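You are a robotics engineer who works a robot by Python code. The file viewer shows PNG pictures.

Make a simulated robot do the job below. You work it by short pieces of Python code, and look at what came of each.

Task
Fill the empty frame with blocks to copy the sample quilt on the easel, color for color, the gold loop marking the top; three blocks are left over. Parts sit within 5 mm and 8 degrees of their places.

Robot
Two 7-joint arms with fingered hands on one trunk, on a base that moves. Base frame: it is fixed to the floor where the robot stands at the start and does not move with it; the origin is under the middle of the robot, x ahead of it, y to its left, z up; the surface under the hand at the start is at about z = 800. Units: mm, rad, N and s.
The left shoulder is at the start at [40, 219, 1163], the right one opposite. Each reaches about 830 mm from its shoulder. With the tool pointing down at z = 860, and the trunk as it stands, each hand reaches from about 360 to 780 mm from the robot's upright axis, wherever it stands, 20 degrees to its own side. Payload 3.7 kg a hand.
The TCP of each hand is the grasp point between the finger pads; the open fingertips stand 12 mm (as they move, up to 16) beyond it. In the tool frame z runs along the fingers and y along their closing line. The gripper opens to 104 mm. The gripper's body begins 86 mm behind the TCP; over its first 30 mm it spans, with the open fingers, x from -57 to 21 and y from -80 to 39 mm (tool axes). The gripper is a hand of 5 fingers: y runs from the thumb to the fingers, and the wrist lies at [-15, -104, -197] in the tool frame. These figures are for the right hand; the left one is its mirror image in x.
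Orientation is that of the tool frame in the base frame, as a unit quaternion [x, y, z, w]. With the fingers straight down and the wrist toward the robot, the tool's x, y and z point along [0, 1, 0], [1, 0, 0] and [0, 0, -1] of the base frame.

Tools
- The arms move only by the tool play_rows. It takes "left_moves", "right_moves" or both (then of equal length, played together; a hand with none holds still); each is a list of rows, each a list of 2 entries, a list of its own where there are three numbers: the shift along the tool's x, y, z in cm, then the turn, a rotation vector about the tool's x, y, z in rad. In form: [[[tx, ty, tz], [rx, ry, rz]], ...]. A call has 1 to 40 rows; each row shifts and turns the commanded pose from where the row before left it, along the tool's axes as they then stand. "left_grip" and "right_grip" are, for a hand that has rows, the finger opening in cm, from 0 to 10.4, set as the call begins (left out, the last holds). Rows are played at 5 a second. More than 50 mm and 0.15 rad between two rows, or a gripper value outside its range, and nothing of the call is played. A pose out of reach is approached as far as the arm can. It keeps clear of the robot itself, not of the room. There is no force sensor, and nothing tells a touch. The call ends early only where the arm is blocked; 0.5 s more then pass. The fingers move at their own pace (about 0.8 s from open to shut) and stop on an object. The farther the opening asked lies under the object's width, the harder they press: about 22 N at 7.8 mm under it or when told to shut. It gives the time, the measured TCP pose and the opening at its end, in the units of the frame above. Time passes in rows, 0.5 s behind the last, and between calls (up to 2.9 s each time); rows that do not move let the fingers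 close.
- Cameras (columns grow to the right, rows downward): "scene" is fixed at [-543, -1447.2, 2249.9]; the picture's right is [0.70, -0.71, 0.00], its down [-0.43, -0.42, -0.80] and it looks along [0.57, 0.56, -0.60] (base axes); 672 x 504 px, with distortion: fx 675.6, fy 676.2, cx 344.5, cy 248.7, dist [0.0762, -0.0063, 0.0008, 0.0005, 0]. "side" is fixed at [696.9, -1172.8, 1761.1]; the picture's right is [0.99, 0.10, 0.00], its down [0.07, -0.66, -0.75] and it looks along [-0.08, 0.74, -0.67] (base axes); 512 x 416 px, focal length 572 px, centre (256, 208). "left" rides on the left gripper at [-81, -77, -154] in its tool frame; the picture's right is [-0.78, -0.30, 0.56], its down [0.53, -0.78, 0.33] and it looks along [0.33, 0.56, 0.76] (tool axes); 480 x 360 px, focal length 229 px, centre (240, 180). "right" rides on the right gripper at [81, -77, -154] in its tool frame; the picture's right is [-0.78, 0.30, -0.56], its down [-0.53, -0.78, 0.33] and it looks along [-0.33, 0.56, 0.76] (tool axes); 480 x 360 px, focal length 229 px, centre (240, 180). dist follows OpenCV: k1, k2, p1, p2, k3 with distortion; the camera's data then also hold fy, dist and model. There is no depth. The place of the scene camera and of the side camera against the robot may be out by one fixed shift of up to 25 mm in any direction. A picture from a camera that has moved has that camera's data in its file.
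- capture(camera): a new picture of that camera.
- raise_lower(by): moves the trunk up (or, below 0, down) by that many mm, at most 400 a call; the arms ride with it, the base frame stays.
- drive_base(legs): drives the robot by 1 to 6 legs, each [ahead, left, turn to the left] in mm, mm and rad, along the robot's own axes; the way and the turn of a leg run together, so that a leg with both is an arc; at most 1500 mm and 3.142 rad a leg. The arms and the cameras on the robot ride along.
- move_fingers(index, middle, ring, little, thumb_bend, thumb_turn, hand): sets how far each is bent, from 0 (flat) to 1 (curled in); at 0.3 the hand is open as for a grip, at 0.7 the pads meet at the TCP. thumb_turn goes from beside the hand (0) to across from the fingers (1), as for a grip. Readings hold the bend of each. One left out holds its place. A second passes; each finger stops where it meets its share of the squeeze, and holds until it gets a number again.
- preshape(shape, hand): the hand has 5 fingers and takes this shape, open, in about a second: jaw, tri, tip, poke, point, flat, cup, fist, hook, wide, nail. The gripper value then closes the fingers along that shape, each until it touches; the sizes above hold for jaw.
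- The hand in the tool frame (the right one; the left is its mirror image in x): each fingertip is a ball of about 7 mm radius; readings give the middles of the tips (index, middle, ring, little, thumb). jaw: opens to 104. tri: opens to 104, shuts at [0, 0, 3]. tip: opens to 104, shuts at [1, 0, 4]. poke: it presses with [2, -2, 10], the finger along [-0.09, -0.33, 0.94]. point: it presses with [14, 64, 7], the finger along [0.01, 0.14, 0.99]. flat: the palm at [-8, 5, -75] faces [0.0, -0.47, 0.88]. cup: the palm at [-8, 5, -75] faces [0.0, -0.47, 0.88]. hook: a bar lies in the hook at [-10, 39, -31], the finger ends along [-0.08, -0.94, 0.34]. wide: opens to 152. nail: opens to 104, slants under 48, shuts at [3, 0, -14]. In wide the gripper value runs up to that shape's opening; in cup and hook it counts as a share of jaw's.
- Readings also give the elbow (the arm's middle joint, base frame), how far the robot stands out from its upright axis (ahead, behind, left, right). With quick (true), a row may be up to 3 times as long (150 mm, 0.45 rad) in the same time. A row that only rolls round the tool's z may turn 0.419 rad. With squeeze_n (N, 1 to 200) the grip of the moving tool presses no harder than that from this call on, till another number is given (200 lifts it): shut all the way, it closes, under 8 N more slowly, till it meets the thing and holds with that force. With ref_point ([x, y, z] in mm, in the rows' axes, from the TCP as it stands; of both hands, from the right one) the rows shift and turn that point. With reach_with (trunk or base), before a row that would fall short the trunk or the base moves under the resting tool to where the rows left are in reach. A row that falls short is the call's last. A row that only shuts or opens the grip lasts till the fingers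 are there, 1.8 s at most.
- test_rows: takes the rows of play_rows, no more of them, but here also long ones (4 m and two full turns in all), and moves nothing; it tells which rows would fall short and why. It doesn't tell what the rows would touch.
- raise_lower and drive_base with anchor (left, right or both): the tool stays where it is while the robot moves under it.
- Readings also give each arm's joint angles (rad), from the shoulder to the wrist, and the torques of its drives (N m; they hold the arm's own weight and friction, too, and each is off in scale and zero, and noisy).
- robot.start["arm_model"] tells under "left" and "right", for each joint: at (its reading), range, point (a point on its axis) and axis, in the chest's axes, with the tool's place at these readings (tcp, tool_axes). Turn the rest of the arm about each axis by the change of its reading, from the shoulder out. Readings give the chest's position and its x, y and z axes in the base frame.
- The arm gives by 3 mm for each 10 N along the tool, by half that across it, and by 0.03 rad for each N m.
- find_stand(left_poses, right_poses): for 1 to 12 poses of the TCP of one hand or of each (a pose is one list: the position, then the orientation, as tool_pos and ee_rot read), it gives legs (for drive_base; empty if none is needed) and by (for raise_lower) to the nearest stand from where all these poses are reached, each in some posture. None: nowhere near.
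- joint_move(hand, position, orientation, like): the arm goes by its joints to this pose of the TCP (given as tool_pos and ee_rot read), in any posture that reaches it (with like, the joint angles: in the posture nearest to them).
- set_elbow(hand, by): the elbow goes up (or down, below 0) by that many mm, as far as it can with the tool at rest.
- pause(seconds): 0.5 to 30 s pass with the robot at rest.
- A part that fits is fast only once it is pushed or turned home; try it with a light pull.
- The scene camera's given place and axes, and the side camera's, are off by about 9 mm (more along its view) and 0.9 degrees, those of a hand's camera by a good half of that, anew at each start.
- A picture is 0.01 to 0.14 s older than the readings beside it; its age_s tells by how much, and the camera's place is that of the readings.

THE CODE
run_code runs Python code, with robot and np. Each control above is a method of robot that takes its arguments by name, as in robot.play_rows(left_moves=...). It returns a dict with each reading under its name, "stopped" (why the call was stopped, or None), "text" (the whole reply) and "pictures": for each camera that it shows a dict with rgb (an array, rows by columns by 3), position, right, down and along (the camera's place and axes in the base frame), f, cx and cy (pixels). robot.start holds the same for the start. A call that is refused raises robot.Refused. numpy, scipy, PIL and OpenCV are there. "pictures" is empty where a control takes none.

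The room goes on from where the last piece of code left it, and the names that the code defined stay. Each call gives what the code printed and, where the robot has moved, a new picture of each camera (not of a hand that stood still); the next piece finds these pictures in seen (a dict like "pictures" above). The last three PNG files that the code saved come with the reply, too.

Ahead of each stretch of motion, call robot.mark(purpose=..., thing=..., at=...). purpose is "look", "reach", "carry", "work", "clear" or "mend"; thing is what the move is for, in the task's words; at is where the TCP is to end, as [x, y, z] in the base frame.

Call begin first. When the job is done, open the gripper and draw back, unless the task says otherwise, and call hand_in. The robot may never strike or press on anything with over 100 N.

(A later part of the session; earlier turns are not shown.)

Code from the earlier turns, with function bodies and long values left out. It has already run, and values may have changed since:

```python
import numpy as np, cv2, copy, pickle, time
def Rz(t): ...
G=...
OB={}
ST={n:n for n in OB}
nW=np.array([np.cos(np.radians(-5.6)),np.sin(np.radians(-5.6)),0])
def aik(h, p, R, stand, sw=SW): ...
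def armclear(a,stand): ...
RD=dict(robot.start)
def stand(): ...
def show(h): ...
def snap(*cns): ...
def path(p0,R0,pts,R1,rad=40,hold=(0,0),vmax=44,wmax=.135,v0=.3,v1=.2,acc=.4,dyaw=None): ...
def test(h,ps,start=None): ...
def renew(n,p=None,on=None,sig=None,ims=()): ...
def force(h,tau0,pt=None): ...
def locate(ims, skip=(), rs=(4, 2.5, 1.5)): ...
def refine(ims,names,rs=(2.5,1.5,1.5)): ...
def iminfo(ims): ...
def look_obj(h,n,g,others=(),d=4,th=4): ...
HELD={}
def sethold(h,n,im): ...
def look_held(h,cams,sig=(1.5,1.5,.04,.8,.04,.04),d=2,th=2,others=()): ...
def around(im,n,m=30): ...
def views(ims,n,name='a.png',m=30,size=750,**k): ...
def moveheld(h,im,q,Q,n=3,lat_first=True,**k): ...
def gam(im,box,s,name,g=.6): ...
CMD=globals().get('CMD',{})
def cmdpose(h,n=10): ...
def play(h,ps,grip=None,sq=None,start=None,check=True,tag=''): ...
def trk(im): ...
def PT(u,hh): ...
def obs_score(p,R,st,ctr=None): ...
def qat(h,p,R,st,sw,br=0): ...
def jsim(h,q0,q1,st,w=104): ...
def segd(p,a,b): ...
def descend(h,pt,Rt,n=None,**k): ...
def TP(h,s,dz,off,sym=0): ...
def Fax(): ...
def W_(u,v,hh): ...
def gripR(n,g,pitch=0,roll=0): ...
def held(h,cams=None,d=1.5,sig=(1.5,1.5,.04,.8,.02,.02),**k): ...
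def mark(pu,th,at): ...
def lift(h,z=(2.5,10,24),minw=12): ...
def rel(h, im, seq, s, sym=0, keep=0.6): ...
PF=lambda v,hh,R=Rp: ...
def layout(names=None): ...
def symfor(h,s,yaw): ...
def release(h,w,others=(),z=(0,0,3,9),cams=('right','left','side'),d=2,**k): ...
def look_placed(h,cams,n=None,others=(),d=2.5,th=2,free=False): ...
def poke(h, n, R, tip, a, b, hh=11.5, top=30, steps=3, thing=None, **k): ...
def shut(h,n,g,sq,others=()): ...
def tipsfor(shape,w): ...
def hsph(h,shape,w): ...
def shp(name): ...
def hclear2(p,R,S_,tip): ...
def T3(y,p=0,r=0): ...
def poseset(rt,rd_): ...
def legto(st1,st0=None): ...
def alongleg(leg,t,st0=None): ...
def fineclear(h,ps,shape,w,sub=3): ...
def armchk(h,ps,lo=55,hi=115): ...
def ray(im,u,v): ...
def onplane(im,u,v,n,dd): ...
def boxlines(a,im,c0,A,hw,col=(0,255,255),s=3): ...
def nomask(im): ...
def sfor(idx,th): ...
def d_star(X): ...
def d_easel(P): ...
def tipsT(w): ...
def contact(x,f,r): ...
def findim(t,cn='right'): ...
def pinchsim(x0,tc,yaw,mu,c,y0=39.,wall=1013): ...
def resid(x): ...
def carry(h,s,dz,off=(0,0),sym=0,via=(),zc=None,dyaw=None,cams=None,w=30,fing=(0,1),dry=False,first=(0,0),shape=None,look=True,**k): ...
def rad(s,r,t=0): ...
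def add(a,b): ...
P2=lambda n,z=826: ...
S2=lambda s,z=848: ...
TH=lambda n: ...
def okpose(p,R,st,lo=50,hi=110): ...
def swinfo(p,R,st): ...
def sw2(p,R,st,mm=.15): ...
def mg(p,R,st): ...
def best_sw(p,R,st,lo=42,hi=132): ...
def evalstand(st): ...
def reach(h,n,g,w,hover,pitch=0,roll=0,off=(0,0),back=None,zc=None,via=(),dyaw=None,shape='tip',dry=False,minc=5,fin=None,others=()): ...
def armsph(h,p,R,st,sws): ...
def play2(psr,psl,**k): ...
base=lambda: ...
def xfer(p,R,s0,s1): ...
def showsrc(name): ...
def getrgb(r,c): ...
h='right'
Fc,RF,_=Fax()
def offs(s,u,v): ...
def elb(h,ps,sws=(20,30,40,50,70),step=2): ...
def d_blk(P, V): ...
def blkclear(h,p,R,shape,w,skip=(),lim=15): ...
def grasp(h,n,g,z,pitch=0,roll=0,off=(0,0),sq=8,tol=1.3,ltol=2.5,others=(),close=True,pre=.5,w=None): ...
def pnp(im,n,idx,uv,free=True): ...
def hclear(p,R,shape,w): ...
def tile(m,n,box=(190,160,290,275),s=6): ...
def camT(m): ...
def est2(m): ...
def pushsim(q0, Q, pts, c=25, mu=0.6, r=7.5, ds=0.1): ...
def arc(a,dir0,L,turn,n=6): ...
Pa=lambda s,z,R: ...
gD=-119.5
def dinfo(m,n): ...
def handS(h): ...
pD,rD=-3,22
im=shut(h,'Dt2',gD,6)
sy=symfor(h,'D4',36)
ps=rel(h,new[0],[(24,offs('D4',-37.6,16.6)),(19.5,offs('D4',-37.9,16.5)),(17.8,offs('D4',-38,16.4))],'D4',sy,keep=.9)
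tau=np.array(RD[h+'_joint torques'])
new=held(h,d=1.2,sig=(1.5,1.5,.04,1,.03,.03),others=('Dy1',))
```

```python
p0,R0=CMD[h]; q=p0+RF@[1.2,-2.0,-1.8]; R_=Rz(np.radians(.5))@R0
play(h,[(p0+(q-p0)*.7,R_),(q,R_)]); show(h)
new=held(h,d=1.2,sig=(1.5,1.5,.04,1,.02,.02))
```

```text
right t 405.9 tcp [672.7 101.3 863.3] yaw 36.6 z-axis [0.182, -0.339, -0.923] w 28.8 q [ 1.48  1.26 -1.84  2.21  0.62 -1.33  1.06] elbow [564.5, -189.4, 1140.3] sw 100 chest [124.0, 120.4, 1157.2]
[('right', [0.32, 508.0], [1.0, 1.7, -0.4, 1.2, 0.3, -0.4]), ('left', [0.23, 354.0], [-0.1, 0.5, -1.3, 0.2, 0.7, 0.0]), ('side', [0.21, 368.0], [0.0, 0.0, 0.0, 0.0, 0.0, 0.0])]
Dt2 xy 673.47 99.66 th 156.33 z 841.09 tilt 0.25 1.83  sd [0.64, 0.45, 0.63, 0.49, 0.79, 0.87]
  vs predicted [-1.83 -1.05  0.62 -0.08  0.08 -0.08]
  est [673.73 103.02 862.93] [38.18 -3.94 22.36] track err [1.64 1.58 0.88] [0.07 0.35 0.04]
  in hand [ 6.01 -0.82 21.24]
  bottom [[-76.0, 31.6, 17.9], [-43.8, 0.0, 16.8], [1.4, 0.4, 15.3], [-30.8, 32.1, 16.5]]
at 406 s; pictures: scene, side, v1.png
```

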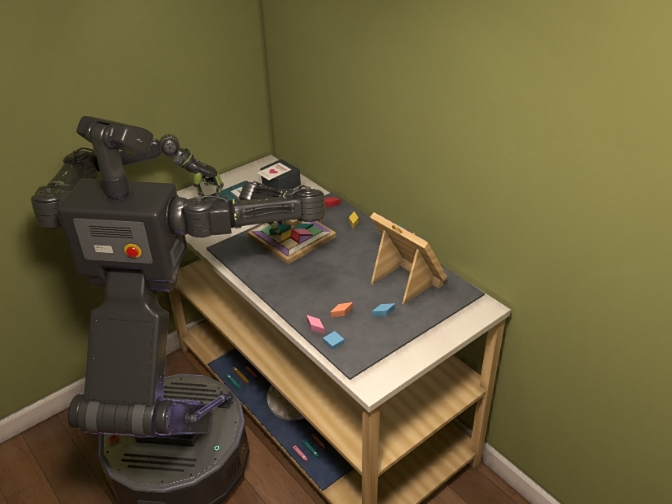

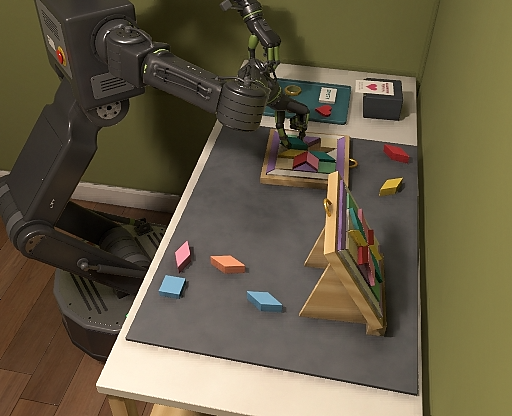

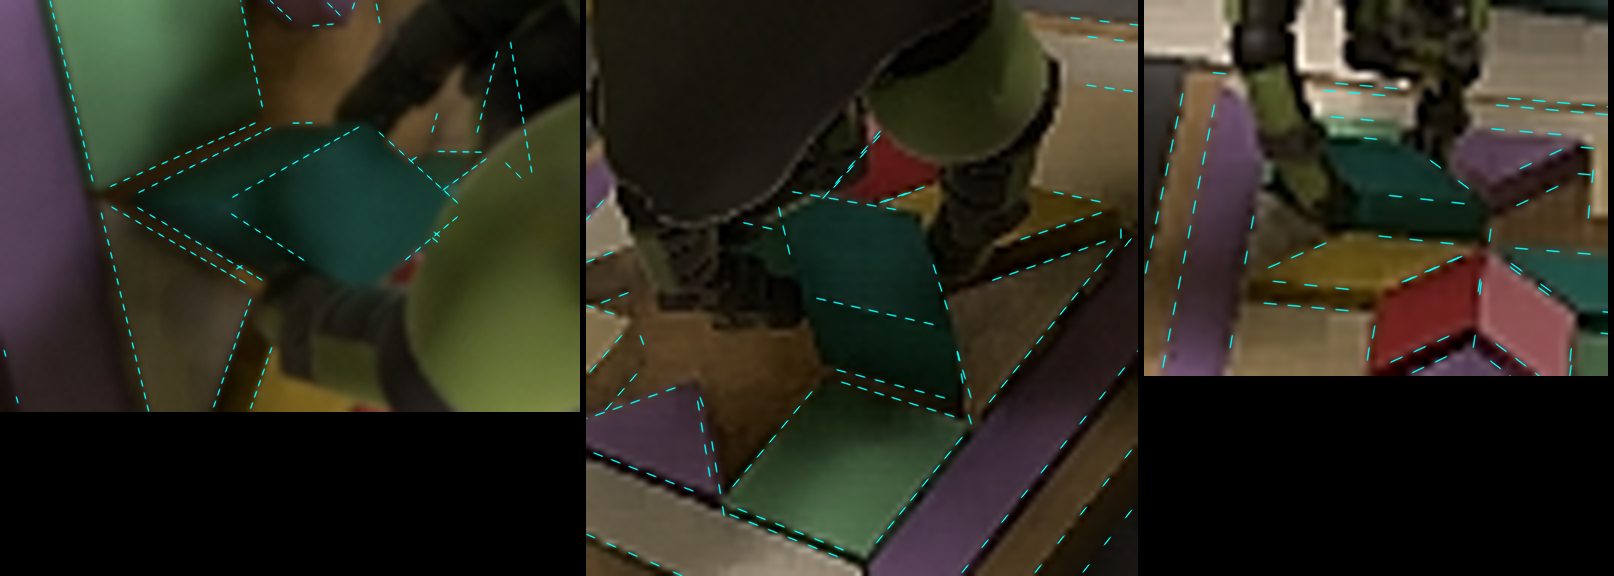

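```python
p0,R0=CMD[h]; ps=[(p0+RF@d,R0) for d in ([0,0,-4.5],[-.3,.1,-9],[-1.2,.3,-11.3],[-1.7,.4,-11.5])]
tau=np.array(RD[h+'_joint torques']); play(h,ps); show(h); print(force(h,tau)[0])
new=held(h,d=1.2,sig=(1.5,1.5,.04,1,.02,.02))
```

```text
right t 406.7 tcp [670.2 100.8 851.7] yaw 36.6 z-axis [0.182, -0.339, -0.923] w 28.9 q [ 1.44  1.25 -1.85  2.2   0.58 -1.32  1.09] elbow [564.0, -184.2, 1135.5] sw 100 chest [124.0, 120.4, 1157.4]
[-0.51 -0.51  1.25]
[('right', [0.39, 433.0], [0.5, 0.0, 0.3, -0.1, 1.2, -0.5]), ('left', [0.2, 356.0], [-0.1, 0.5, -1.2, -0.1, 0.6, -0.1]), ('side', [0.21, 372.0], [0.0, 0.0, 0.0, 0.0, 0.0, 0.0])]
Dt2 xy 671.07 99.11 th 156.31 z 830.07 tilt 0.30 2.10  sd [0.74, 0.55, 0.79, 0.51, 0.89, 0.95]
  vs predicted [ 0.57  1.57 -0.04 -0.07 -0.05  0.29]
  est [670.72 100.83 852.  ] [38.17 -3.84 22.28] track err [ 0.32 -1.06  1.45] [0.19 0.32 0.06]
  in hand [ 6.87  0.61 20.89]
  bottom [[-78.4, 31.0, 7.1], [-46.1, -0.6, 5.8], [-1.0, -0.2, 4.1], [-33.2, 31.5, 5.4]]
at 407 s; pictures: scene, right, side, v1.png
```

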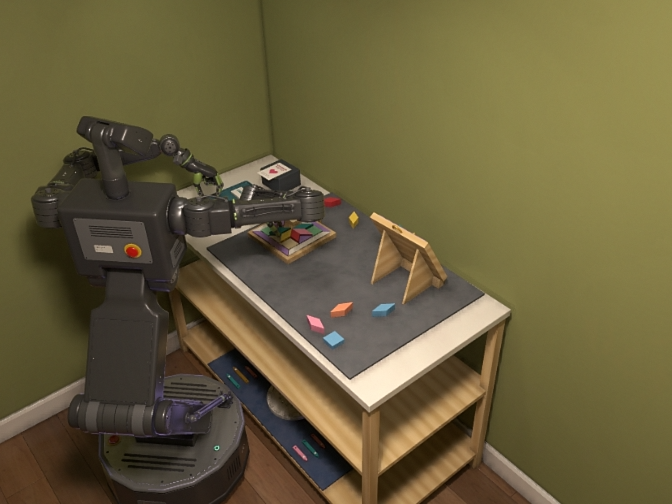

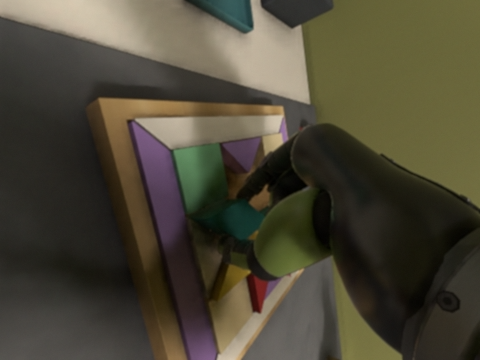

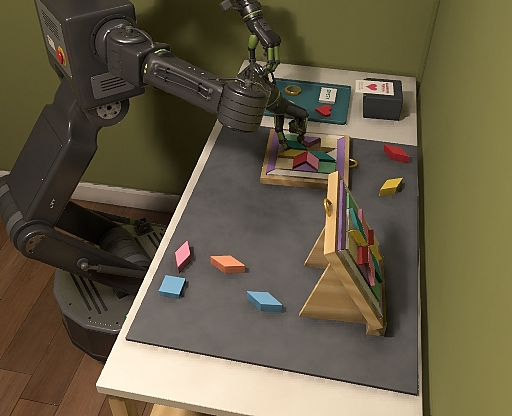

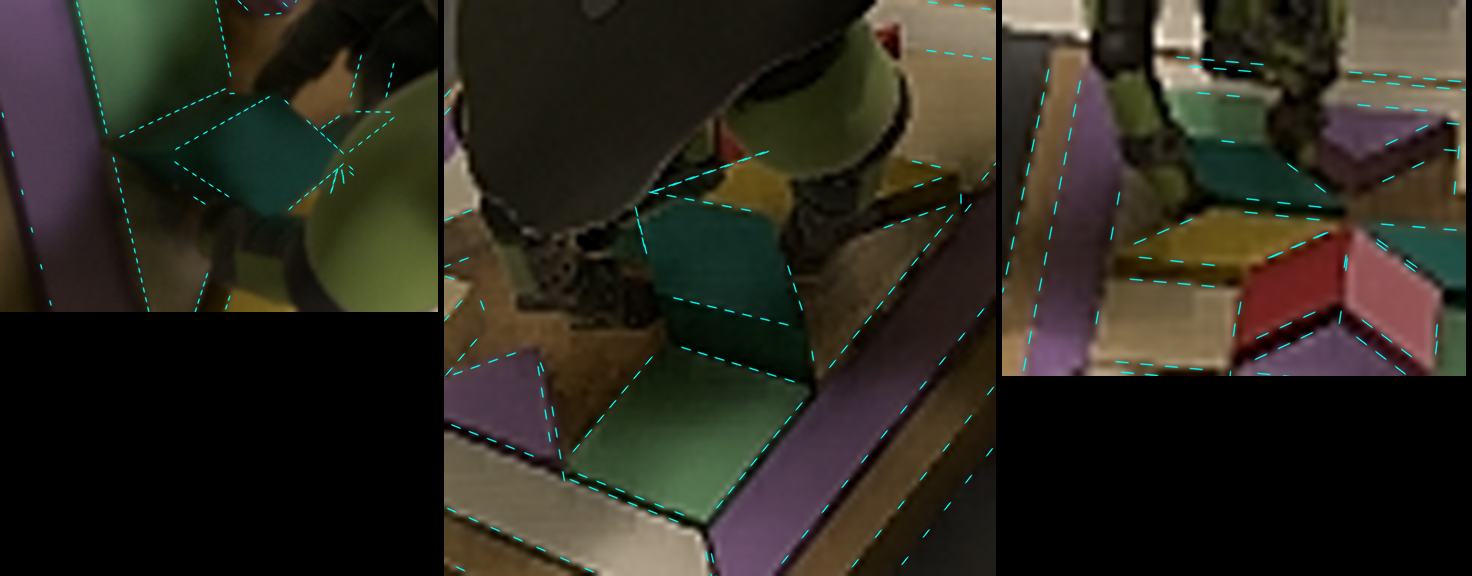

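```python
new=release(h,42,others=('Dy1',),z=(0,0,4,13))
o=OB[ST['Dp1']]['p']; print(o[:3]*[1,1,57.3])
for g_ in (-119.5,):
  for rol in (-10,0,10,20):
    R_=gripR('Dp1',g_,-2,rol); c_=np.r_[o[:2],G['zt']+21.7]; Rp=T3(-8.7,-2,rol); pp_=W_(-17,40,27)
    print(g_,rol,np.round(best_sw(c_,R_,stand()),2),np.round(best_sw(pp_,Rp,stand()),2),blkclear(h,c_,R_,'tip',46,lim=30))
```

```text
right t 408.5 tcp [670.9 100.4 863.4] yaw 36.6 z-axis [0.182, -0.339, -0.923] w 41.8 q [ 1.47  1.26 -1.83  2.22  0.61 -1.34  1.06] elbow [560.2, -188.7, 1142.0] sw 100 chest [123.9, 120.3, 1157.4]
[('right', [0.35, 494.0], [1.7, 0.1, -0.5, 0.6, 0.5, -1.4]), ('left', [0.2, 366.0], [-0.0, 0.5, -1.4, -0.1, 0.4, -0.1]), ('side', [0.2, 366.0], [0.0, 0.0, 0.0, 0.0, 0.0, 0.0])]
Dt2 xy 672.02 98.84 th 153.94 z 0.00 tilt -0.00 -0.00  sd [0.46, 0.28, 0.59, 0.0, 0.0, 0.0]
Dt2 [[-76.8, 32.4], [-45.8, -0.6], [-0.7, -2.0], [-31.6, 30.9]]
Dy1 [[-78.4, -31.7], [-33.2, -33.2], [-0.3, -2.3], [-45.4, -0.8]]
  est [672.61 100.53 862.92] [38.21 -3.88 22.34] track err [ 2.21 -1.35 -0.63] [0.12 0.32 0.09]
[ 447.91 -320.89   86.68]
-119.5 -10 [314.92   0.05   0.     0.  ] [343.26   0.71  42.   132.  ] {'Dp1': 6.3, 'Do': 28.1}
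-119.5 0 [290.64   0.23  60.    60.  ] [359.14   0.61  42.   114.  ] {'Dp1': 6.4, 'Do': 26.4}
-119.5 10 [271.31   0.34  48.    66.  ] [379.57   0.48  72.   120.  ] {'Dp1': 6.4, 'Do': 24.0}
-119.5 20 [258.7    0.36  48.    66.  ] [403.28   0.39  90.   120.  ] {'Dp1': 6.2, 'Do': 21.3}
at 409 s; pictures: scene, right, side, v1.png
```

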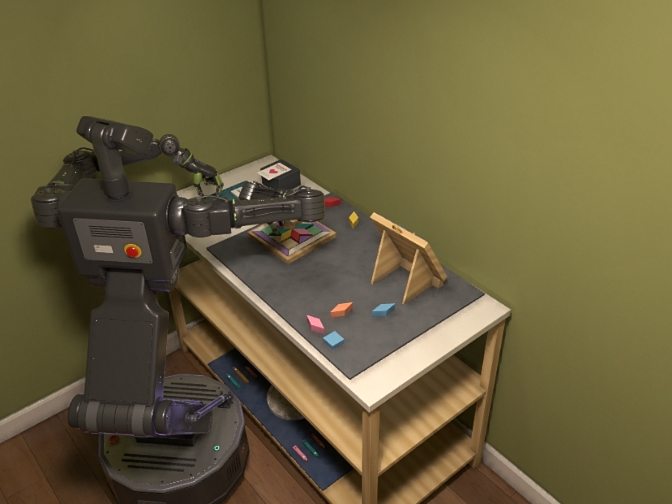

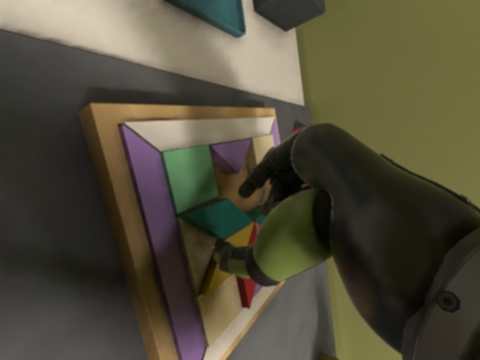

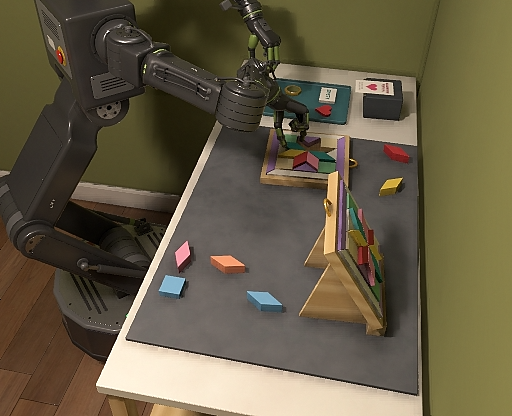

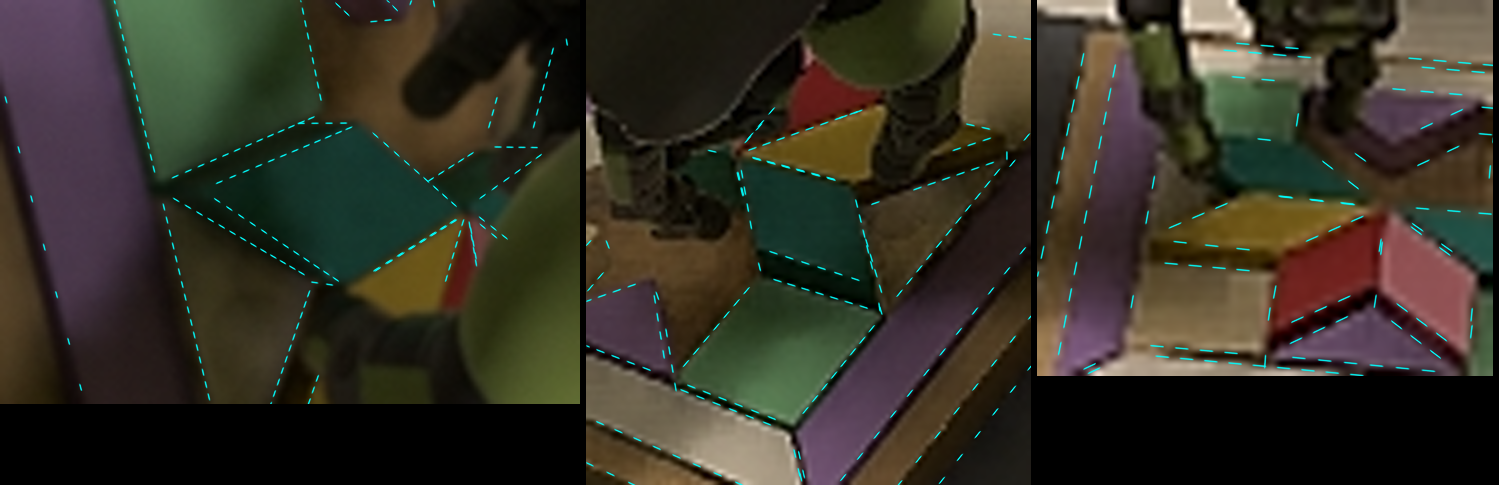

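```python
def swtab(p,R,sws=range(20,171,15)):
    a=aik(h,p,R,stand(),np.radians(np.array(list(sws),float)))
    if a is None: return None
    return 'm '+str(np.round(np.max(a['m'],0),2).tolist())+' cl '+str(armclear(a,stand()).round().astype(int).tolist())
for g_,yp in ((-119.5,-8.7),(-60.5,50.3)):
  for pit in (-2,4):
    for rol in (0,10,20):
        R_=gripR('Dp1',g_,pit,rol); c_=np.r_[o[:2],G['zt']+21.7]
        print(g_,pit,rol,swtab(c_,R_))
        ps=path(*CMD[h],[CMD[h][0]+[0,0,25],np.r_[c_[:2],888],c_],R_,rad=[20,25],hold=(20,12)); print('    ',len(ps),test(h,ps)[:150].replace('\n',' '))
```

```text
-119.5 -2 0 m [0.33, 0.32, 0.32, 0.15, -0.07, -0.28, -0.37, -0.24, -0.1, 0.04, 0.19] cl [11, 2, 10, 15, 24, 38, 55, 73, 92, 111, 128]
     15 right hand would fall short: row 5, 6, 7, 8, 9 (row 5: joint 4 at its end (1 is at the shoulder); short by 23.0 mm and 0.052 rad; another posture of t
-119.5 -2 10 m [0.33, 0.32, 0.34, 0.16, -0.06, -0.27, -0.28, -0.15, -0.01, 0.12, 0.25] cl [3, 1, 14, 22, 34, 50, 67, 86, 105, 122, 136]
     15 right hand would fall short: row 5, 6, 7, 8, 9 (row 5: joint 4 at its end (1 is at the shoulder); short by 27.0 mm and 0.07 rad; another posture of th
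-119.5 -2 20 m [0.3, 0.32, 0.37, 0.17, -0.05, -0.25, -0.17, -0.03, 0.11, 0.24, 0.35] cl [-7, 1, 18, 31, 47, 65, 84, 103, 120, 135, 143]
     15 right hand would fall short: row 5, 6, 7, 8 (row 5: joint 4 at its end (1 is at the shoulder); short by 28.0 mm and 0.07 rad; another posture of the a
-119.5 4 0 m [0.28, 0.24, 0.23, 0.17, -0.05, -0.26, -0.43, -0.29, -0.14, 0.02, 0.18] cl [-13, -25, -11, 0, 11, 26, 45, 65, 87, 108, 127]
     15 right hand would fall short: row 5, 6, 7, 8, 9 (row 5: joint 4 at its end (1 is at the shoulder); short by 31.0 mm and 0.07 rad; another posture of th
-119.5 4 10 m [0.24, 0.23, 0.24, 0.17, -0.05, -0.25, -0.35, -0.2, -0.05, 0.11, 0.26] cl [-24, -29, -7, 7, 20, 37, 57, 78, 99, 119, 136]
     15 right hand would fall short: row 5, 6, 7, 8, 9 (row 5: joint 4 at its end (1 is at the shoulder); short by 34.0 mm and 0.087 rad; another posture of t
-119.5 4 20 m [0.2, 0.22, 0.27, 0.17, -0.03, -0.23, -0.24, -0.08, 0.07, 0.23, 0.37] cl [-36, -31, -2, 15, 32, 52, 73, 95, 115, 132, 132]
     15 right hand would fall short: row 5, 6, 7, 8, 9 (row 5: joint 4 at its end (1 is at the shoulder); short by 34.0 mm and 0.087 rad; another posture of t
-60.5 -2 0 m [0.01, 0.21, 0.34, 0.13, -0.08, -0.28, -0.29, -0.19, -0.07, 0.06, 0.19] cl [51, 44, 40, 41, 46, 55, 67, 81, 97, 114, 129]
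     15 right hand would fall short: row 5, 6, 7, 8, 9 (row 5: joint 4 at its end (1 is at the shoulder); short by 23.0 mm and 0.017 rad; another posture of t
-60.5 -2 10 m [0.11, 0.32, 0.35, 0.14, -0.07, -0.28, -0.36, -0.25, -0.13, 0.01, 0.16] cl [37, 29, 25, 26, 32, 42, 56, 72, 89, 108, 125]
     15 right hand would fall short: row 5, 6, 7, 8, 9, 10, 11, 12 (row 5: joint 4 at its end (1 is at the shoulder); short by 32.0 mm and 0.017 rad; another 
-60.5 -2 20 m [0.24, 0.33, 0.31, 0.16, -0.06, -0.27, -0.43, -0.31, -0.17, -0.02, 0.14] cl [19, 4, 7, 10, 17, 29, 45, 63, 83, 103, 123]
     15 right hand would fall short: row 5, 6, 7, 8, 9, 10, 11, 12 (row 5: joint 4 at its end (1 is at the shoulder); short by 38.0 mm and 0.017 rad; another 
-60.5 4 0 m [0.05, 0.26, 0.34, 0.14, -0.06, -0.26, -0.33, -0.22, -0.1, 0.04, 0.18] cl [47, 39, 34, 35, 39, 48, 61, 76, 93, 111, 127]
     15 right hand would fall short: row 5, 6, 7, 8, 9, 10, 11, 12 (row 5: joint 4 at its end (1 is at the shoulder); short by 31.0 mm and 0.035 rad; another 
-60.5 4 10 m [0.14, 0.36, 0.36, 0.15, -0.06, -0.26, -0.4, -0.29, -0.16, -0.01, 0.14] cl [34, 24, 19, 20, 25, 36, 49, 66, 85, 104, 123]
     15 right hand would fall short: row 5, 6, 7, 8, 9, 10, 11, 12 (row 5: joint 4 at its end (1 is at the shoulder); short by 34.0 mm and 0.017 rad; another 
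-60.5 4 20 m [0.26, 0.31, 0.28, 0.17, -0.04, -0.25, -0.45, -0.35, -0.2, -0.05, 0.12] cl [15, -2, 1, 4, 11, 23, 38, 57, 78, 99, 120]
     15 right hand would fall short: row 5, 6, 7, 8, 9, 10, 11, 12, 13 (row 5: joint 4 at its end (1 is at the shoulder); short by 42.0 mm and 0.017 rad; anot
at 409 s; pictures: scene, side
```

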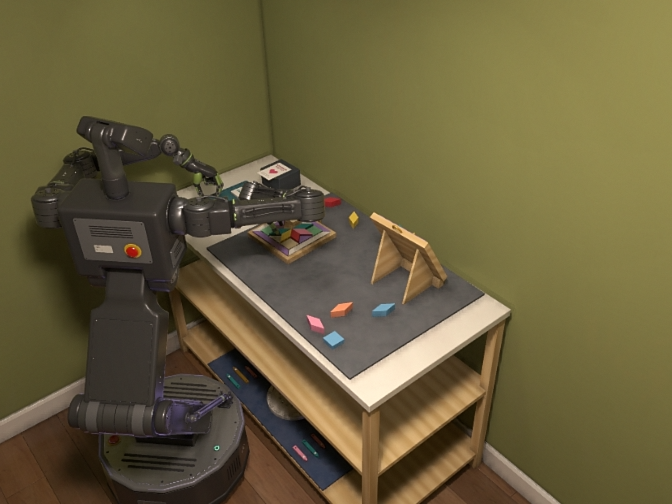

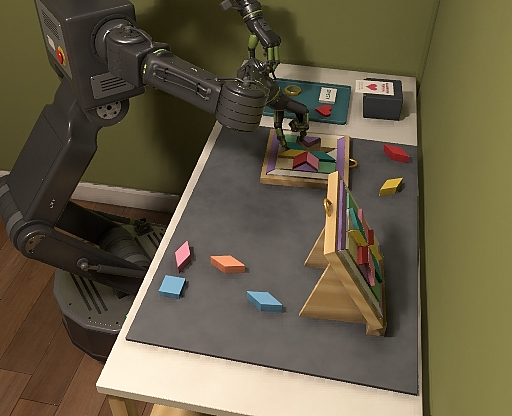

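```python
for g_,pit,rol in ((-119.5,-2,0),(-119.5,-2,10),(-119.5,-8,5),(-60.5,-2,5)):
    R_=gripR('Dp1',g_,pit,rol); c_=np.r_[o[:2],G['zt']+21.7]
    ps=path(*CMD[h],[CMD[h][0]+[0,0,25],[680,-90,888],[600,-270,888],np.r_[c_[:2],888],c_],R_,rad=[20,80,80,25],hold=(20,12)); print(g_,pit,rol,len(ps),fineclear(h,ps,'tip',46),test(h,ps)[:300].replace('\n',' '))
o2=OB[ST['Dr2']]['p']; print(o2[:3]*[1,1,57.3], OB[ST['Dy2']]['p'][:3]*[1,1,57.3])
def wclear(p,R,shape,w):
    S_=hsph(h,shape,w); W=p+S_[0]@R.T; return round(float((1015-W@nW-S_[1]).min()),1)
for g_,yp in ((-60.5,5.3),(-119.5,-53.7)):
  for pit in (4,-2):
    for rol in (0,10,20,26):
        R_=gripR('Dr2',g_,pit,rol); c_=np.r_[o2[:2],G['zt']+21.7]
        print(g_,pit,rol,'wall',wclear(c_,R_,'tip',46),np.round(best_sw(c_,R_,stand()),2),np.round(best_sw(W_(17,40,27),T3(yp,pit,rol),stand()),2))
```

```text
-119.5 -2 0 16 (array([ 82.9, 294. ]), array([8.  , 4.67])) every row is in reach right fingertips at the last pose, as now bent (base frame): [[472.0, -335.0, 826.0], [442.0, -325.0, 879.0], [431.0, -338.0, 888.0], [424.0, -347.0, 894.0], [424.0, -304.0, 829.0]]
-119.5 -2 10 16 (array([ 83.7, 295.6]), array([9.33, 4.67])) every row is in reach right fingertips at the last pose, as now bent (base frame): [[471.0, -336.0, 827.0], [447.0, -318.0, 880.0], [436.0, -330.0, 891.0], [430.0, -337.0, 899.0], [424.0, -304.0, 829.0]]
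-119.5 -8 5 16 (array([ 81.4, 293.1]), array([9.33, 4.67])) every row is in reach right fingertips at the last pose, as now bent (base frame): [[471.0, -335.0, 824.0], [449.0, -324.0, 880.0], [438.0, -337.0, 890.0], [432.0, -346.0, 897.0], [424.0, -304.0, 832.0]]
-60.5 -2 5 16 (array([ 80.4, 294.5]), array([8.67, 4.67])) every row is in reach right fingertips at the last pose, as now bent (base frame): [[474.0, -308.0, 826.0], [448.0, -324.0, 880.0], [453.0, -340.0, 889.0], [456.0, -350.0, 896.0], [422.0, -333.0, 829.0]]
[954.1  134.78 141.18] [ 932.54  -15.63 -141.6 ]
-60.5 4 0 wall 22.1 [700  -1   0   0] [366.88   0.75  42.   114.  ]
-60.5 4 10 wall 36.4 [700  -1   0   0] [376.82   0.63  42.   120.  ]
-60.5 4 20 wall 48.0 [700  -1   0   0] [390.89   0.51  42.   120.  ]
-60.5 4 26 wall 54.4 [600.5    1.14  42.   114.  ] [400.96   0.44  42.   120.  ]
-60.5 -2 0 wall 21.6 [700  -1   0   0] [382.32   0.78  42.   132.  ]
-60.5 -2 10 wall 35.7 [700  -1   0   0] [392.55   0.66  42.   120.  ]
-60.5 -2 20 wall 47.0 [700  -1   0   0] [406.97   0.52  54.   120.  ]
-60.5 -2 26 wall 53.2 [598.93   1.14  42.   126.  ] [417.28   0.47  72.   120.  ]
-119.5 4 0 wall 33.9 [588.33   1.18  42.   132.  ] [445.43   0.35  96.   126.  ]
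-119.5 4 10 wall 40.5 [583.16   1.16  42.   132.  ] [477.47   0.33 102.   126.  ]
-119.5 4 20 wall 42.6 [581.27   1.11  42.   132.  ] [510.48   0.27 114.   132.  ]
-119.5 4 26 wall 43.4 [581.76   1.08  42.   132.  ] [530.28   0.27 114.   132.  ]
-119.5 -2 0 wall 26.6 [605.4    1.06  42.   132.  ] [444.05   0.41  90.   126.  ]
-119.5 -2 10 wall 33.2 [600.16   1.05  42.   132.  ] [478.12   0.36  96.   126.  ]
-119.5 -2 20 wall 40.0 [598.31   1.01  42.   132.  ] [513.04   0.32 108.   126.  ]
-119.5 -2 26 wall 40.8 [598.87   0.97  42.   132.  ] [533.92   0.27 114.   132.  ]
at 409 s; pictures: scene, side
```

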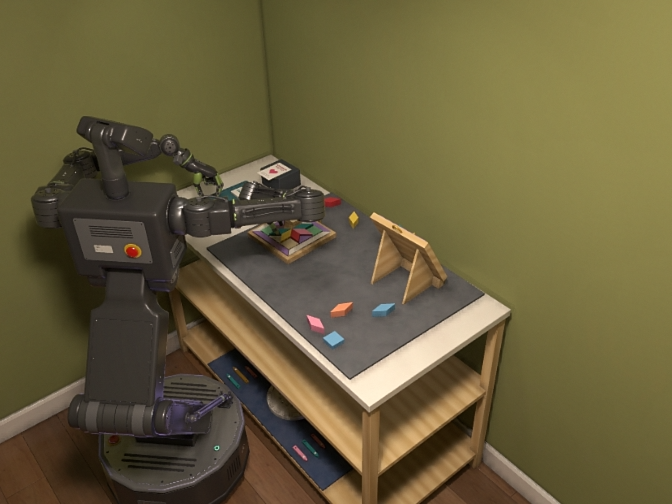

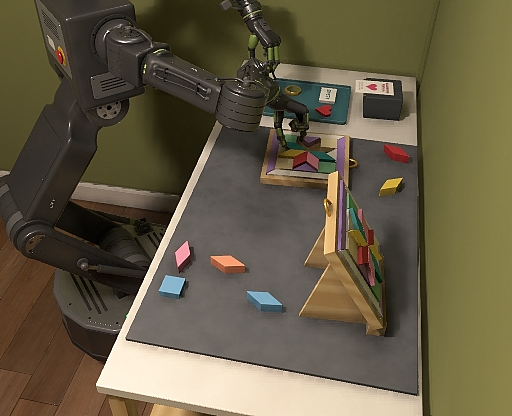

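```python
pD,rD=-4,5
ps=reach(h,'Dp1',gD,46,42,pitch=pD,roll=rD,off=(2,1.5),zc=888,via=[(672,-90),(595,-268)],dry=True)
for p,R in ps[::2]: print(p.round(),swtab(p,R))
print([blkclear(h,p,R,'tip',46,lim=15) for p,R in ps])
```

```text
rows 17 clear (array([ 84.6, 298.1]), array([10.  ,  5.67]))
[(312, 20), (304, 24), (294, 24), (288, 23), (287, 23), (289, 24), (289, 26), (288, 33), (289, 46), (294, 61), (296, 80), (289, 79), (276, 64), (267, 47), (268, 31), (274, 23), (276, 22), (287, 11)]
every row is in reach
right fingertips at the last pose, as now bent (base frame): [[474.0, -335.0, 846.0], [448.0, -323.0, 900.0], [437.0, -335.0, 910.0], [431.0, -343.0, 917.0], [426.0, -304.0, 850.0]]
[670. 102. 870.] m [0.22, 0.24, 0.3, 0.38, 0.5, 0.63, 0.26, 0.18, 0.19, -0.03, -0.25] cl [-29, 1, 45, 100, 157, 158, 156, 143, 123, 99, 72]
[671.  57. 888.] m [0.16, 0.2, 0.27, 0.38, 0.51, 0.65, 0.22, 0.45, 0.28, 0.05, -0.17] cl [-27, 5, 50, 107, 164, 168, 165, 152, 133, 108, 80]
[671. -26. 888.] m [0.15, 0.22, 0.31, 0.43, 0.57, 0.33, 0.82, 0.62, 0.4, 0.19, -0.02] cl [-27, 4, 50, 107, 165, 172, 171, 162, 147, 125, 100]
[ 662. -108.  888.] m [0.15, 0.22, 0.33, 0.47, 0.31, 0.62, 0.66, 0.58, 0.43, 0.27, 0.13] cl [-22, 7, 52, 109, 157, 165, 166, 162, 151, 136, 116]
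[ 631. -185.  888.] m [0.13, 0.22, 0.35, 0.29, 0.29, 0.38, 0.43, 0.42, 0.37, 0.28, 0.16] cl [-5, 28, 70, 122, 140, 148, 152, 152, 147, 138, 126]
[ 591. -256.  888.] m [0.13, 0.24, 0.37, 0.17, 0.07, 0.14, 0.2, 0.23, 0.24, 0.22, 0.18] cl [19, 60, 97, 108, 117, 125, 131, 135, 136, 134, 130]
[ 520. -296.  888.] m [0.1, 0.23, 0.34, 0.1, -0.14, -0.14, -0.08, -0.02, 0.04, 0.09, 0.13] cl [58, 62, 67, 73, 80, 89, 97, 106, 113, 120, 124]
[ 453. -320.  875.] m [0.14, 0.28, 0.33, 0.1, -0.13, -0.36, -0.32, -0.23, -0.13, -0.02, 0.08] cl [37, 32, 31, 34, 40, 50, 62, 75, 90, 104, 118]
[ 450. -321.  851.] m [0.23, 0.36, 0.36, 0.13, -0.1, -0.32, -0.31, -0.2, -0.08, 0.04, 0.16] cl [27, 23, 23, 28, 36, 49, 63, 79, 96, 112, 126]
[{'Dt2': 14.2}, {}, {}, {}, {}, {}, {}, {}, {}, {}, {}, {}, {}, {}, {}, {}, {'Dp1': 12.7}]
at 409 s; pictures: scene, side
```

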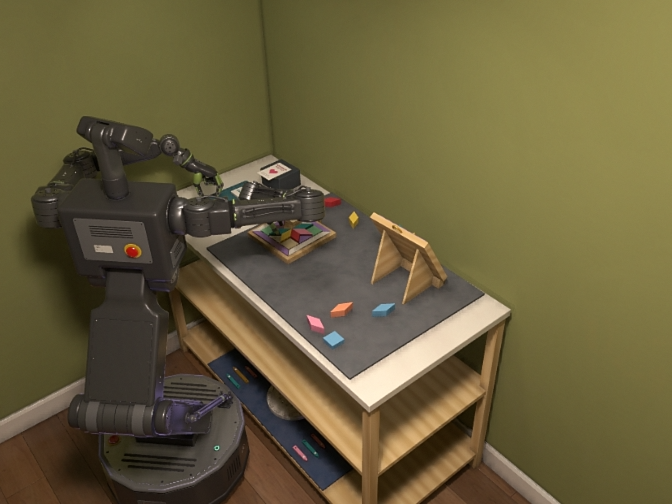

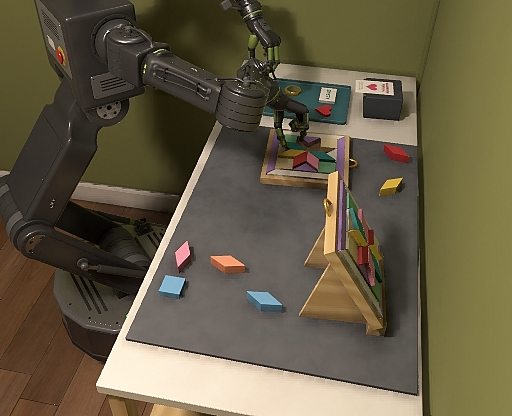

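```python
im=reach(h,'Dp1',gD,46,42,pitch=pD,roll=rD,off=(2,1.5),zc=888,via=[(672,-90),(595,-268)],others=('Do','Sb')); views([im],'Dp1','v1.png',m=90,size=900)
```

```text
rows 17 clear (array([ 84.6, 298.1]), array([10.  ,  5.67]))
[(312, 20), (304, 24), (294, 24), (288, 23), (287, 23), (289, 24), (289, 26), (288, 33), (289, 46), (294, 61), (296, 80), (289, 79), (276, 64), (267, 47), (268, 31), (274, 23), (276, 22), (287, 11)]
right t 413.2 tcp [ 450.9 -323.4  850. ] yaw -33.1 z-axis [-0.109, -0.034, -0.993] w 45.3 q [ 0.71  2.49 -2.13  2.33 -0.1  -0.52  2.36] elbow [289.8, -291.8, 1336.3] sw 160 chest [122.7, 118.0, 1157.9]
[[0.0, 30.4, 3.6], [-8.9, -5.3, -47.7], [-24.7, -6.8, -56.1], [-35.7, -8.3, -61.9], [1.2, -30.9, 2.9]]
[('right', [0.24, 140.0], [-0.2, -0.3, -0.4, 0.2, 0.3, -0.1])]
Dp1 xy 447.19 -321.05 th 87.37 z 0.00 tilt 0.00 -0.00  sd [0.83, 0.81, 0.52, 0.0, 0.0, 0.0]
Do xy 549.86 -331.65 th 166.19 z 0.00 tilt 0.00 -0.00  sd [0.92, 0.57, 0.69, 0.0, 0.0, 0.0]
Sb xy 446.40 -402.72 th 177.19 z -0.00 tilt 0.00 -0.00  sd [3.52, 2.39, 9.28, 0.0, 0.0, 0.0]
est [ 450.68 -323.66  849.56] [-32.73  -4.32   5.08] tips (along pinch, left, up) [[34.4, -1.2, 34.3], [2.6, -4.9, 88.8], [-26.7, 1.1, 39.5]]
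  moved [-0.72 -0.17  0.7 ]
  est [ 450.68 -323.66  849.56] [-32.73  -4.32   5.08] track err [ 0.28 -2.95 -1.8 ] [0.11 0.31 0.07]
at 413 s; pictures: scene, right, side, v1.png
```

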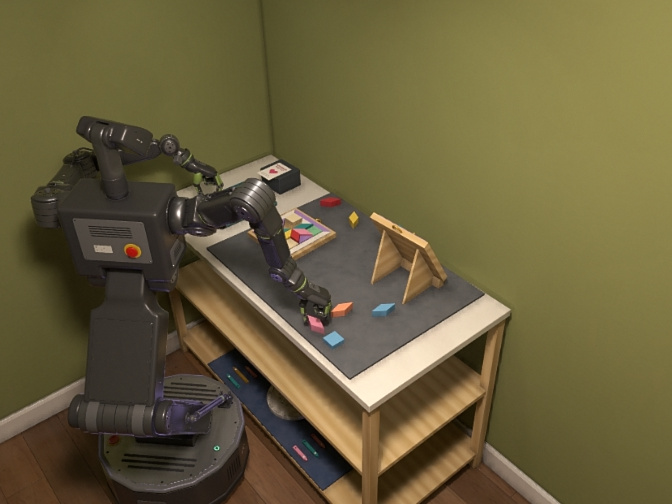

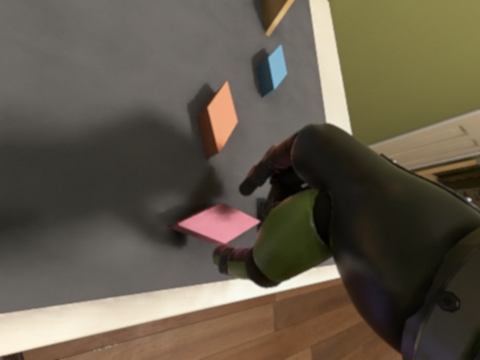

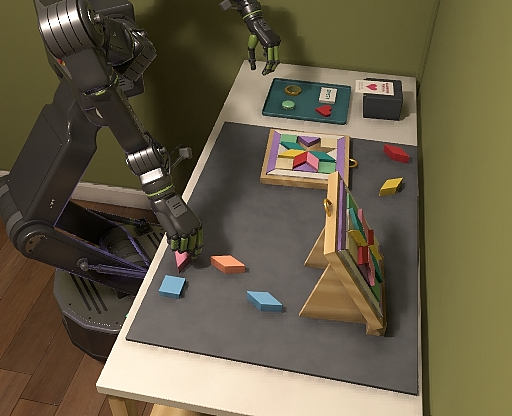

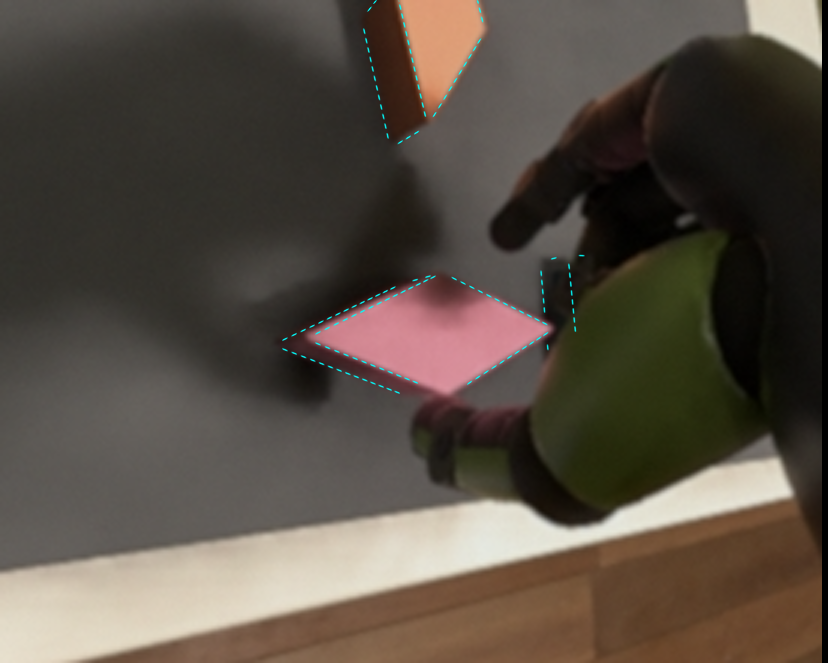

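```python
new=snap('left','side'); nm=['Dt1','Dp2','Dr1','Dy1','Dt2','Sg2','Sc2','Tp2','Tw1']
for m in nm: renew(m,ims=new,sig=[.6,.6,.015,1e-3,1e-5,1e-5])
locate(new); sd=refine(new,nm); iminfo(new); layout(nm); views(new,'F','a.png',m=10,size=900)
pD=-2.5
im=grasp(h,'Dp1',gD,21.7,pitch=pD,roll=rD,off=(2,1.5),sq=6,pre=.8,close=False); print(*dinfo(im,'Dp1')); views([im],'Dp1','v1.png',m=50,size=800)
```

```text
[('left', [0.16, 571.0], [0.3, 0.5, 0.7, -1.6, -0.8, -0.6]), ('side', [0.22, 383.0], [0.0, 0.0, 0.0, 0.0, 0.0, 0.0])]
Dt1 [[0.9, -1.1], [33.4, -32.4], [78.6, -31.6], [46.0, -0.3]]
Dp2 [[32.3, -80.0], [32.5, -34.8], [0.6, -2.8], [0.5, -48.0]]
Dr1 [[-33.0, -77.5], [-0.3, -46.3], [0.7, -1.1], [-32.0, -32.4]]
Dy1 [[-78.6, -31.8], [-33.4, -33.4], [-0.4, -2.5], [-45.6, -1.0]]
Dt2 [[-77.0, 32.2], [-45.9, -0.6], [-0.8, -1.9], [-31.8, 30.9]]
Sg2 [[-79.5, 34.1], [-33.8, 34.1], [-33.7, 79.7], [-79.4, 79.8]]
Sc2 [[34.4, 34.1], [80.0, 33.9], [80.2, 79.6], [34.6, 79.8]]
Tp2 [[-31.9, 79.0], [0.1, 47.1], [32.1, 79.1]]
Tw1 [[79.6, 33.1], [47.7, 1.0], [79.8, -30.9]]
[('right', [0.23, 124.0], [-1.6, -1.1, -1.0, 0.5, 0.8, -0.2])]
Dp1 xy 447.20 -320.43 th 87.16 z 0.00 tilt 0.00 -0.00  sd [0.6, 0.73, 0.75, 0.0, 0.0, 0.0]
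est [ 449.45 -322.39  830.35] [-32.04  -2.52   4.91] tips (along pinch, left, up) [[33.2, -0.7, 16.1], [-0.2, -5.2, 69.5], [-28.1, 0.4, 19.3]]
  est [ 449.45 -322.39  830.35] [-32.04  -2.52   4.91] track err [-0.01 -3.9  -2.16] [ 0.09 -0.03  0.09]
  force [-1.16  0.05  2.  ]
w 45.3 pinch-normal -6.9 index,thumb (normal,left,up) [[31.3, -2.4, 18.3], [-29.3, 6.2, 21.6]]
at 414 s; pictures: scene, right, side, a.png, v1.png
```

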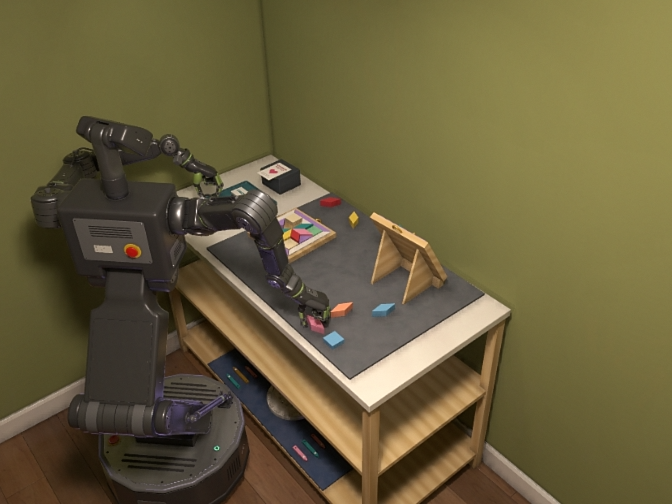

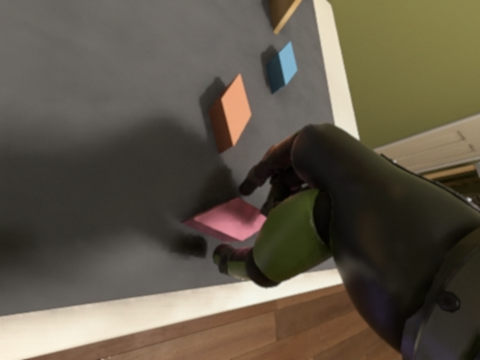

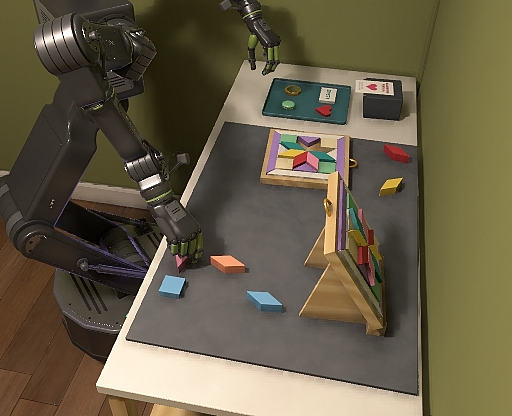

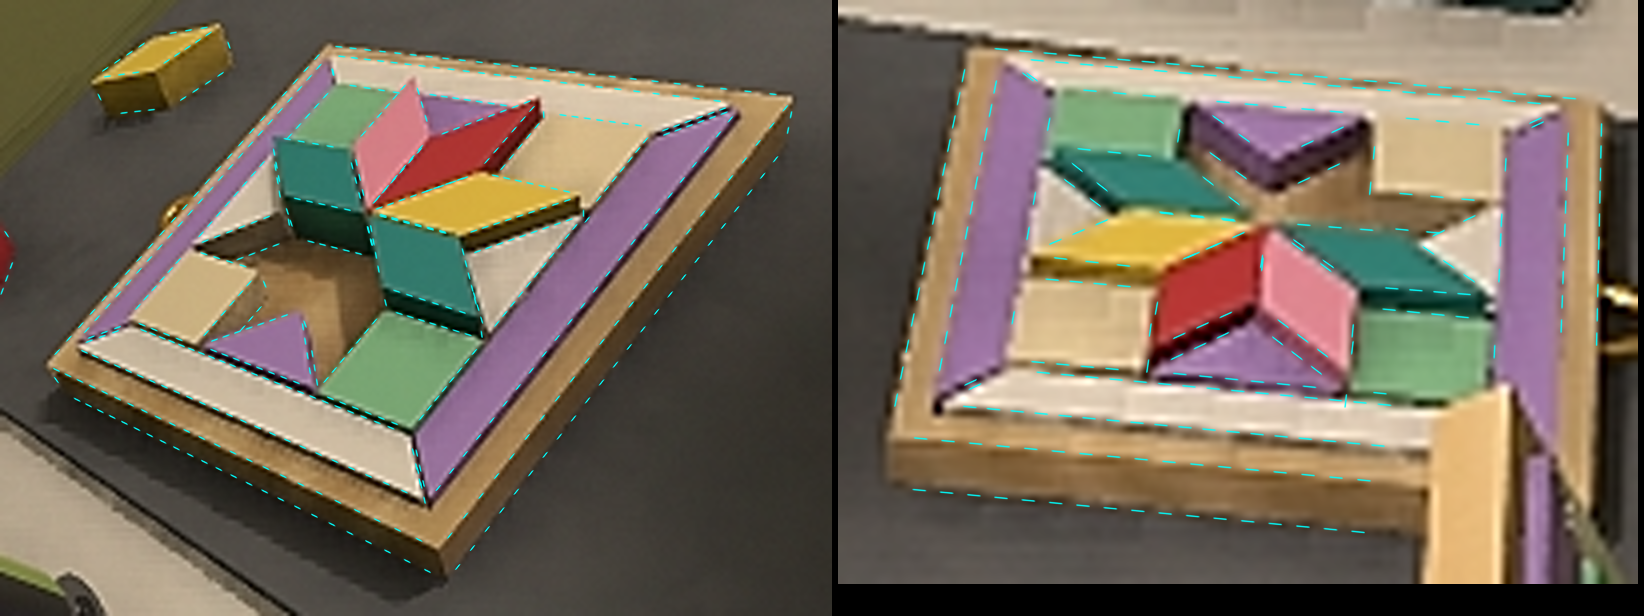

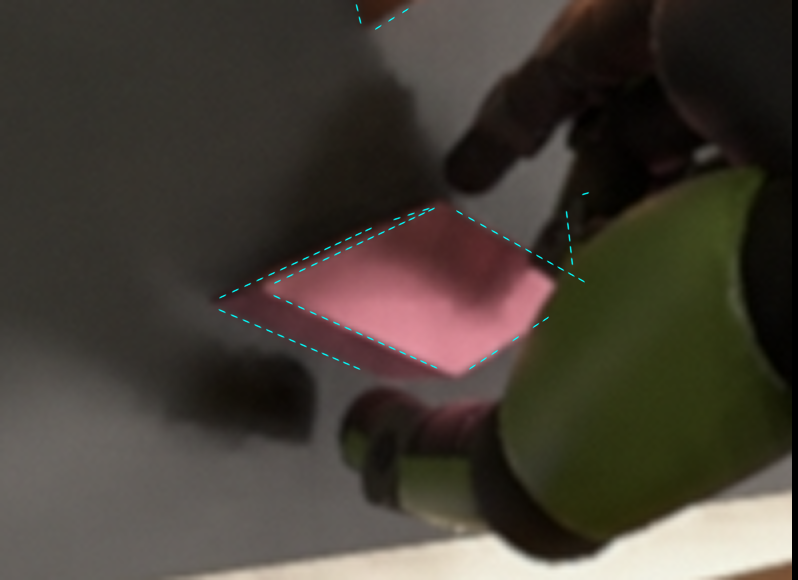

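```python
def shut(h,n,g,sq,others=(),dz=0):
    p0,R0=CMD[h]; play(h,[(p0+[0,0,dz],R0)]*(2 if dz else 1),grip=0,sq=sq); show(h); print(RD[h+'_fingertips'])
    im=look_obj(h,n,g,others,d=4,th=3 if n[0]=='B' else 8); sethold(h,n,im); print('  in hand',HELD[h]['t']); return im
im=shut(h,'Dp1',gD,6,dz=-1); print(*dinfo(im,'Dp1'))
assert 23<RD['right_width']<34
lift(h,z=(2.5,10),minw=23); new=held(h,('right',),d=1.5,sig=(1.5,1.5,.05,1,.05,.05)); print(*dinfo(new[0],'Dp1'))
sy=symfor(h,'D5',-8)
ps=carry(h,'D5',29,off=offs('D5',-15,37.5),sym=sy,zc=888,via=[(590,-262),(675,-90)],dry=True)
```

```text
right t 415.2 tcp [ 451.1 -321.3  831.2] yaw -32.3 z-axis [-0.081, -0.047, -0.996] w 29.2 q [ 0.82  2.46 -2.22  2.32 -0.18 -0.6   2.35] elbow [279.2, -302.4, 1314.7] sw 158 chest [122.6, 117.9, 1157.9]
[[0.2, 20.5, 4.1], [-8.9, -5.3, -47.7], [-24.7, -6.8, -56.1], [-35.7, -8.3, -61.9], [0.0, -24.3, 3.8]]
[('right', [0.19, 111.0], [-1.5, -1.2, -1.0, 0.5, 0.7, -0.2])]
Dp1 xy 447.54 -319.67 th 86.91 z 0.00 tilt 0.00 -0.00  sd [0.76, 1.3, 0.78, 0.0, 0.0, 0.0]
est [ 449.61 -322.47  830.24] [-32.03  -2.52   4.92] tips (along pinch, left, up) [[23.6, -1.3, 15.9], [0.1, -6.0, 69.4], [-21.2, -1.7, 18.2]]
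  in hand [ 3.06 -2.33 20.81]
w 29.2 pinch-normal -6.7 index,thumb (normal,left,up) [[21.6, -1.9, 18.1], [-22.8, 3.1, 20.3]]
width 28.2 [[-0.3, 19.4, 4.8], [-8.3, -4.1, -54.0]] [0.0, -22.4, 2.5]
[('right', [0.26, 116.0], [-0.6, -0.9, 0.4, -0.0, -0.1, -0.5])]
Dp1 xy 446.97 -316.59 th 84.82 z 821.63 tilt 1.41 0.01  sd [0.7, 1.03, 1.19, 0.85, 2.27, 1.56]
  vs predicted [-0.04 -0.5  -2.1   0.03  1.38 -0.09]
  est [ 449.09 -318.84  842.53] [-32.01  -2.62   4.95] track err [-0.37 -0.35  1.02] [0.11 0.08 0.11]
  in hand [ 2.58 -2.04 20.88]
  bottom [[-248.6, -365.2, -1.8], [-268.4, -405.8, -2.8], [-253.7, -448.5, -3.9], [-233.9, -407.9, -2.9]]
w 28.2 pinch-normal -4.6 index,thumb (normal,left,up) [[22.0, -3.4, 14.6], [-19.6, 0.4, 18.2]]
rows 17 clear (array([ 90. , 284.7]), array([ 6.67, 16.67])) 114 to [699.06 119.81 874.44] [-6.13 -1.86  6.14]
[(271, 15), (264, 23), (258, 38), (264, 56), (275, 74), (283, 84), (286, 59), (286, 41), (291, 29), (298, 27), (305, 29), (313, 31), (325, 33), (342, 37), (357, 41), (365, 39), (367, 37)]
every row is in reach
right fingertips at the last pose, as now bent (base frame): [[719.0, 116.0, 867.0], [697.0, 117.0, 926.0], [693.0, 101.0, 936.0], [691.0, 91.0, 943.0], [677.0, 121.0, 870.0]]
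at 416 s; pictures: scene, right, side, v1.png
```

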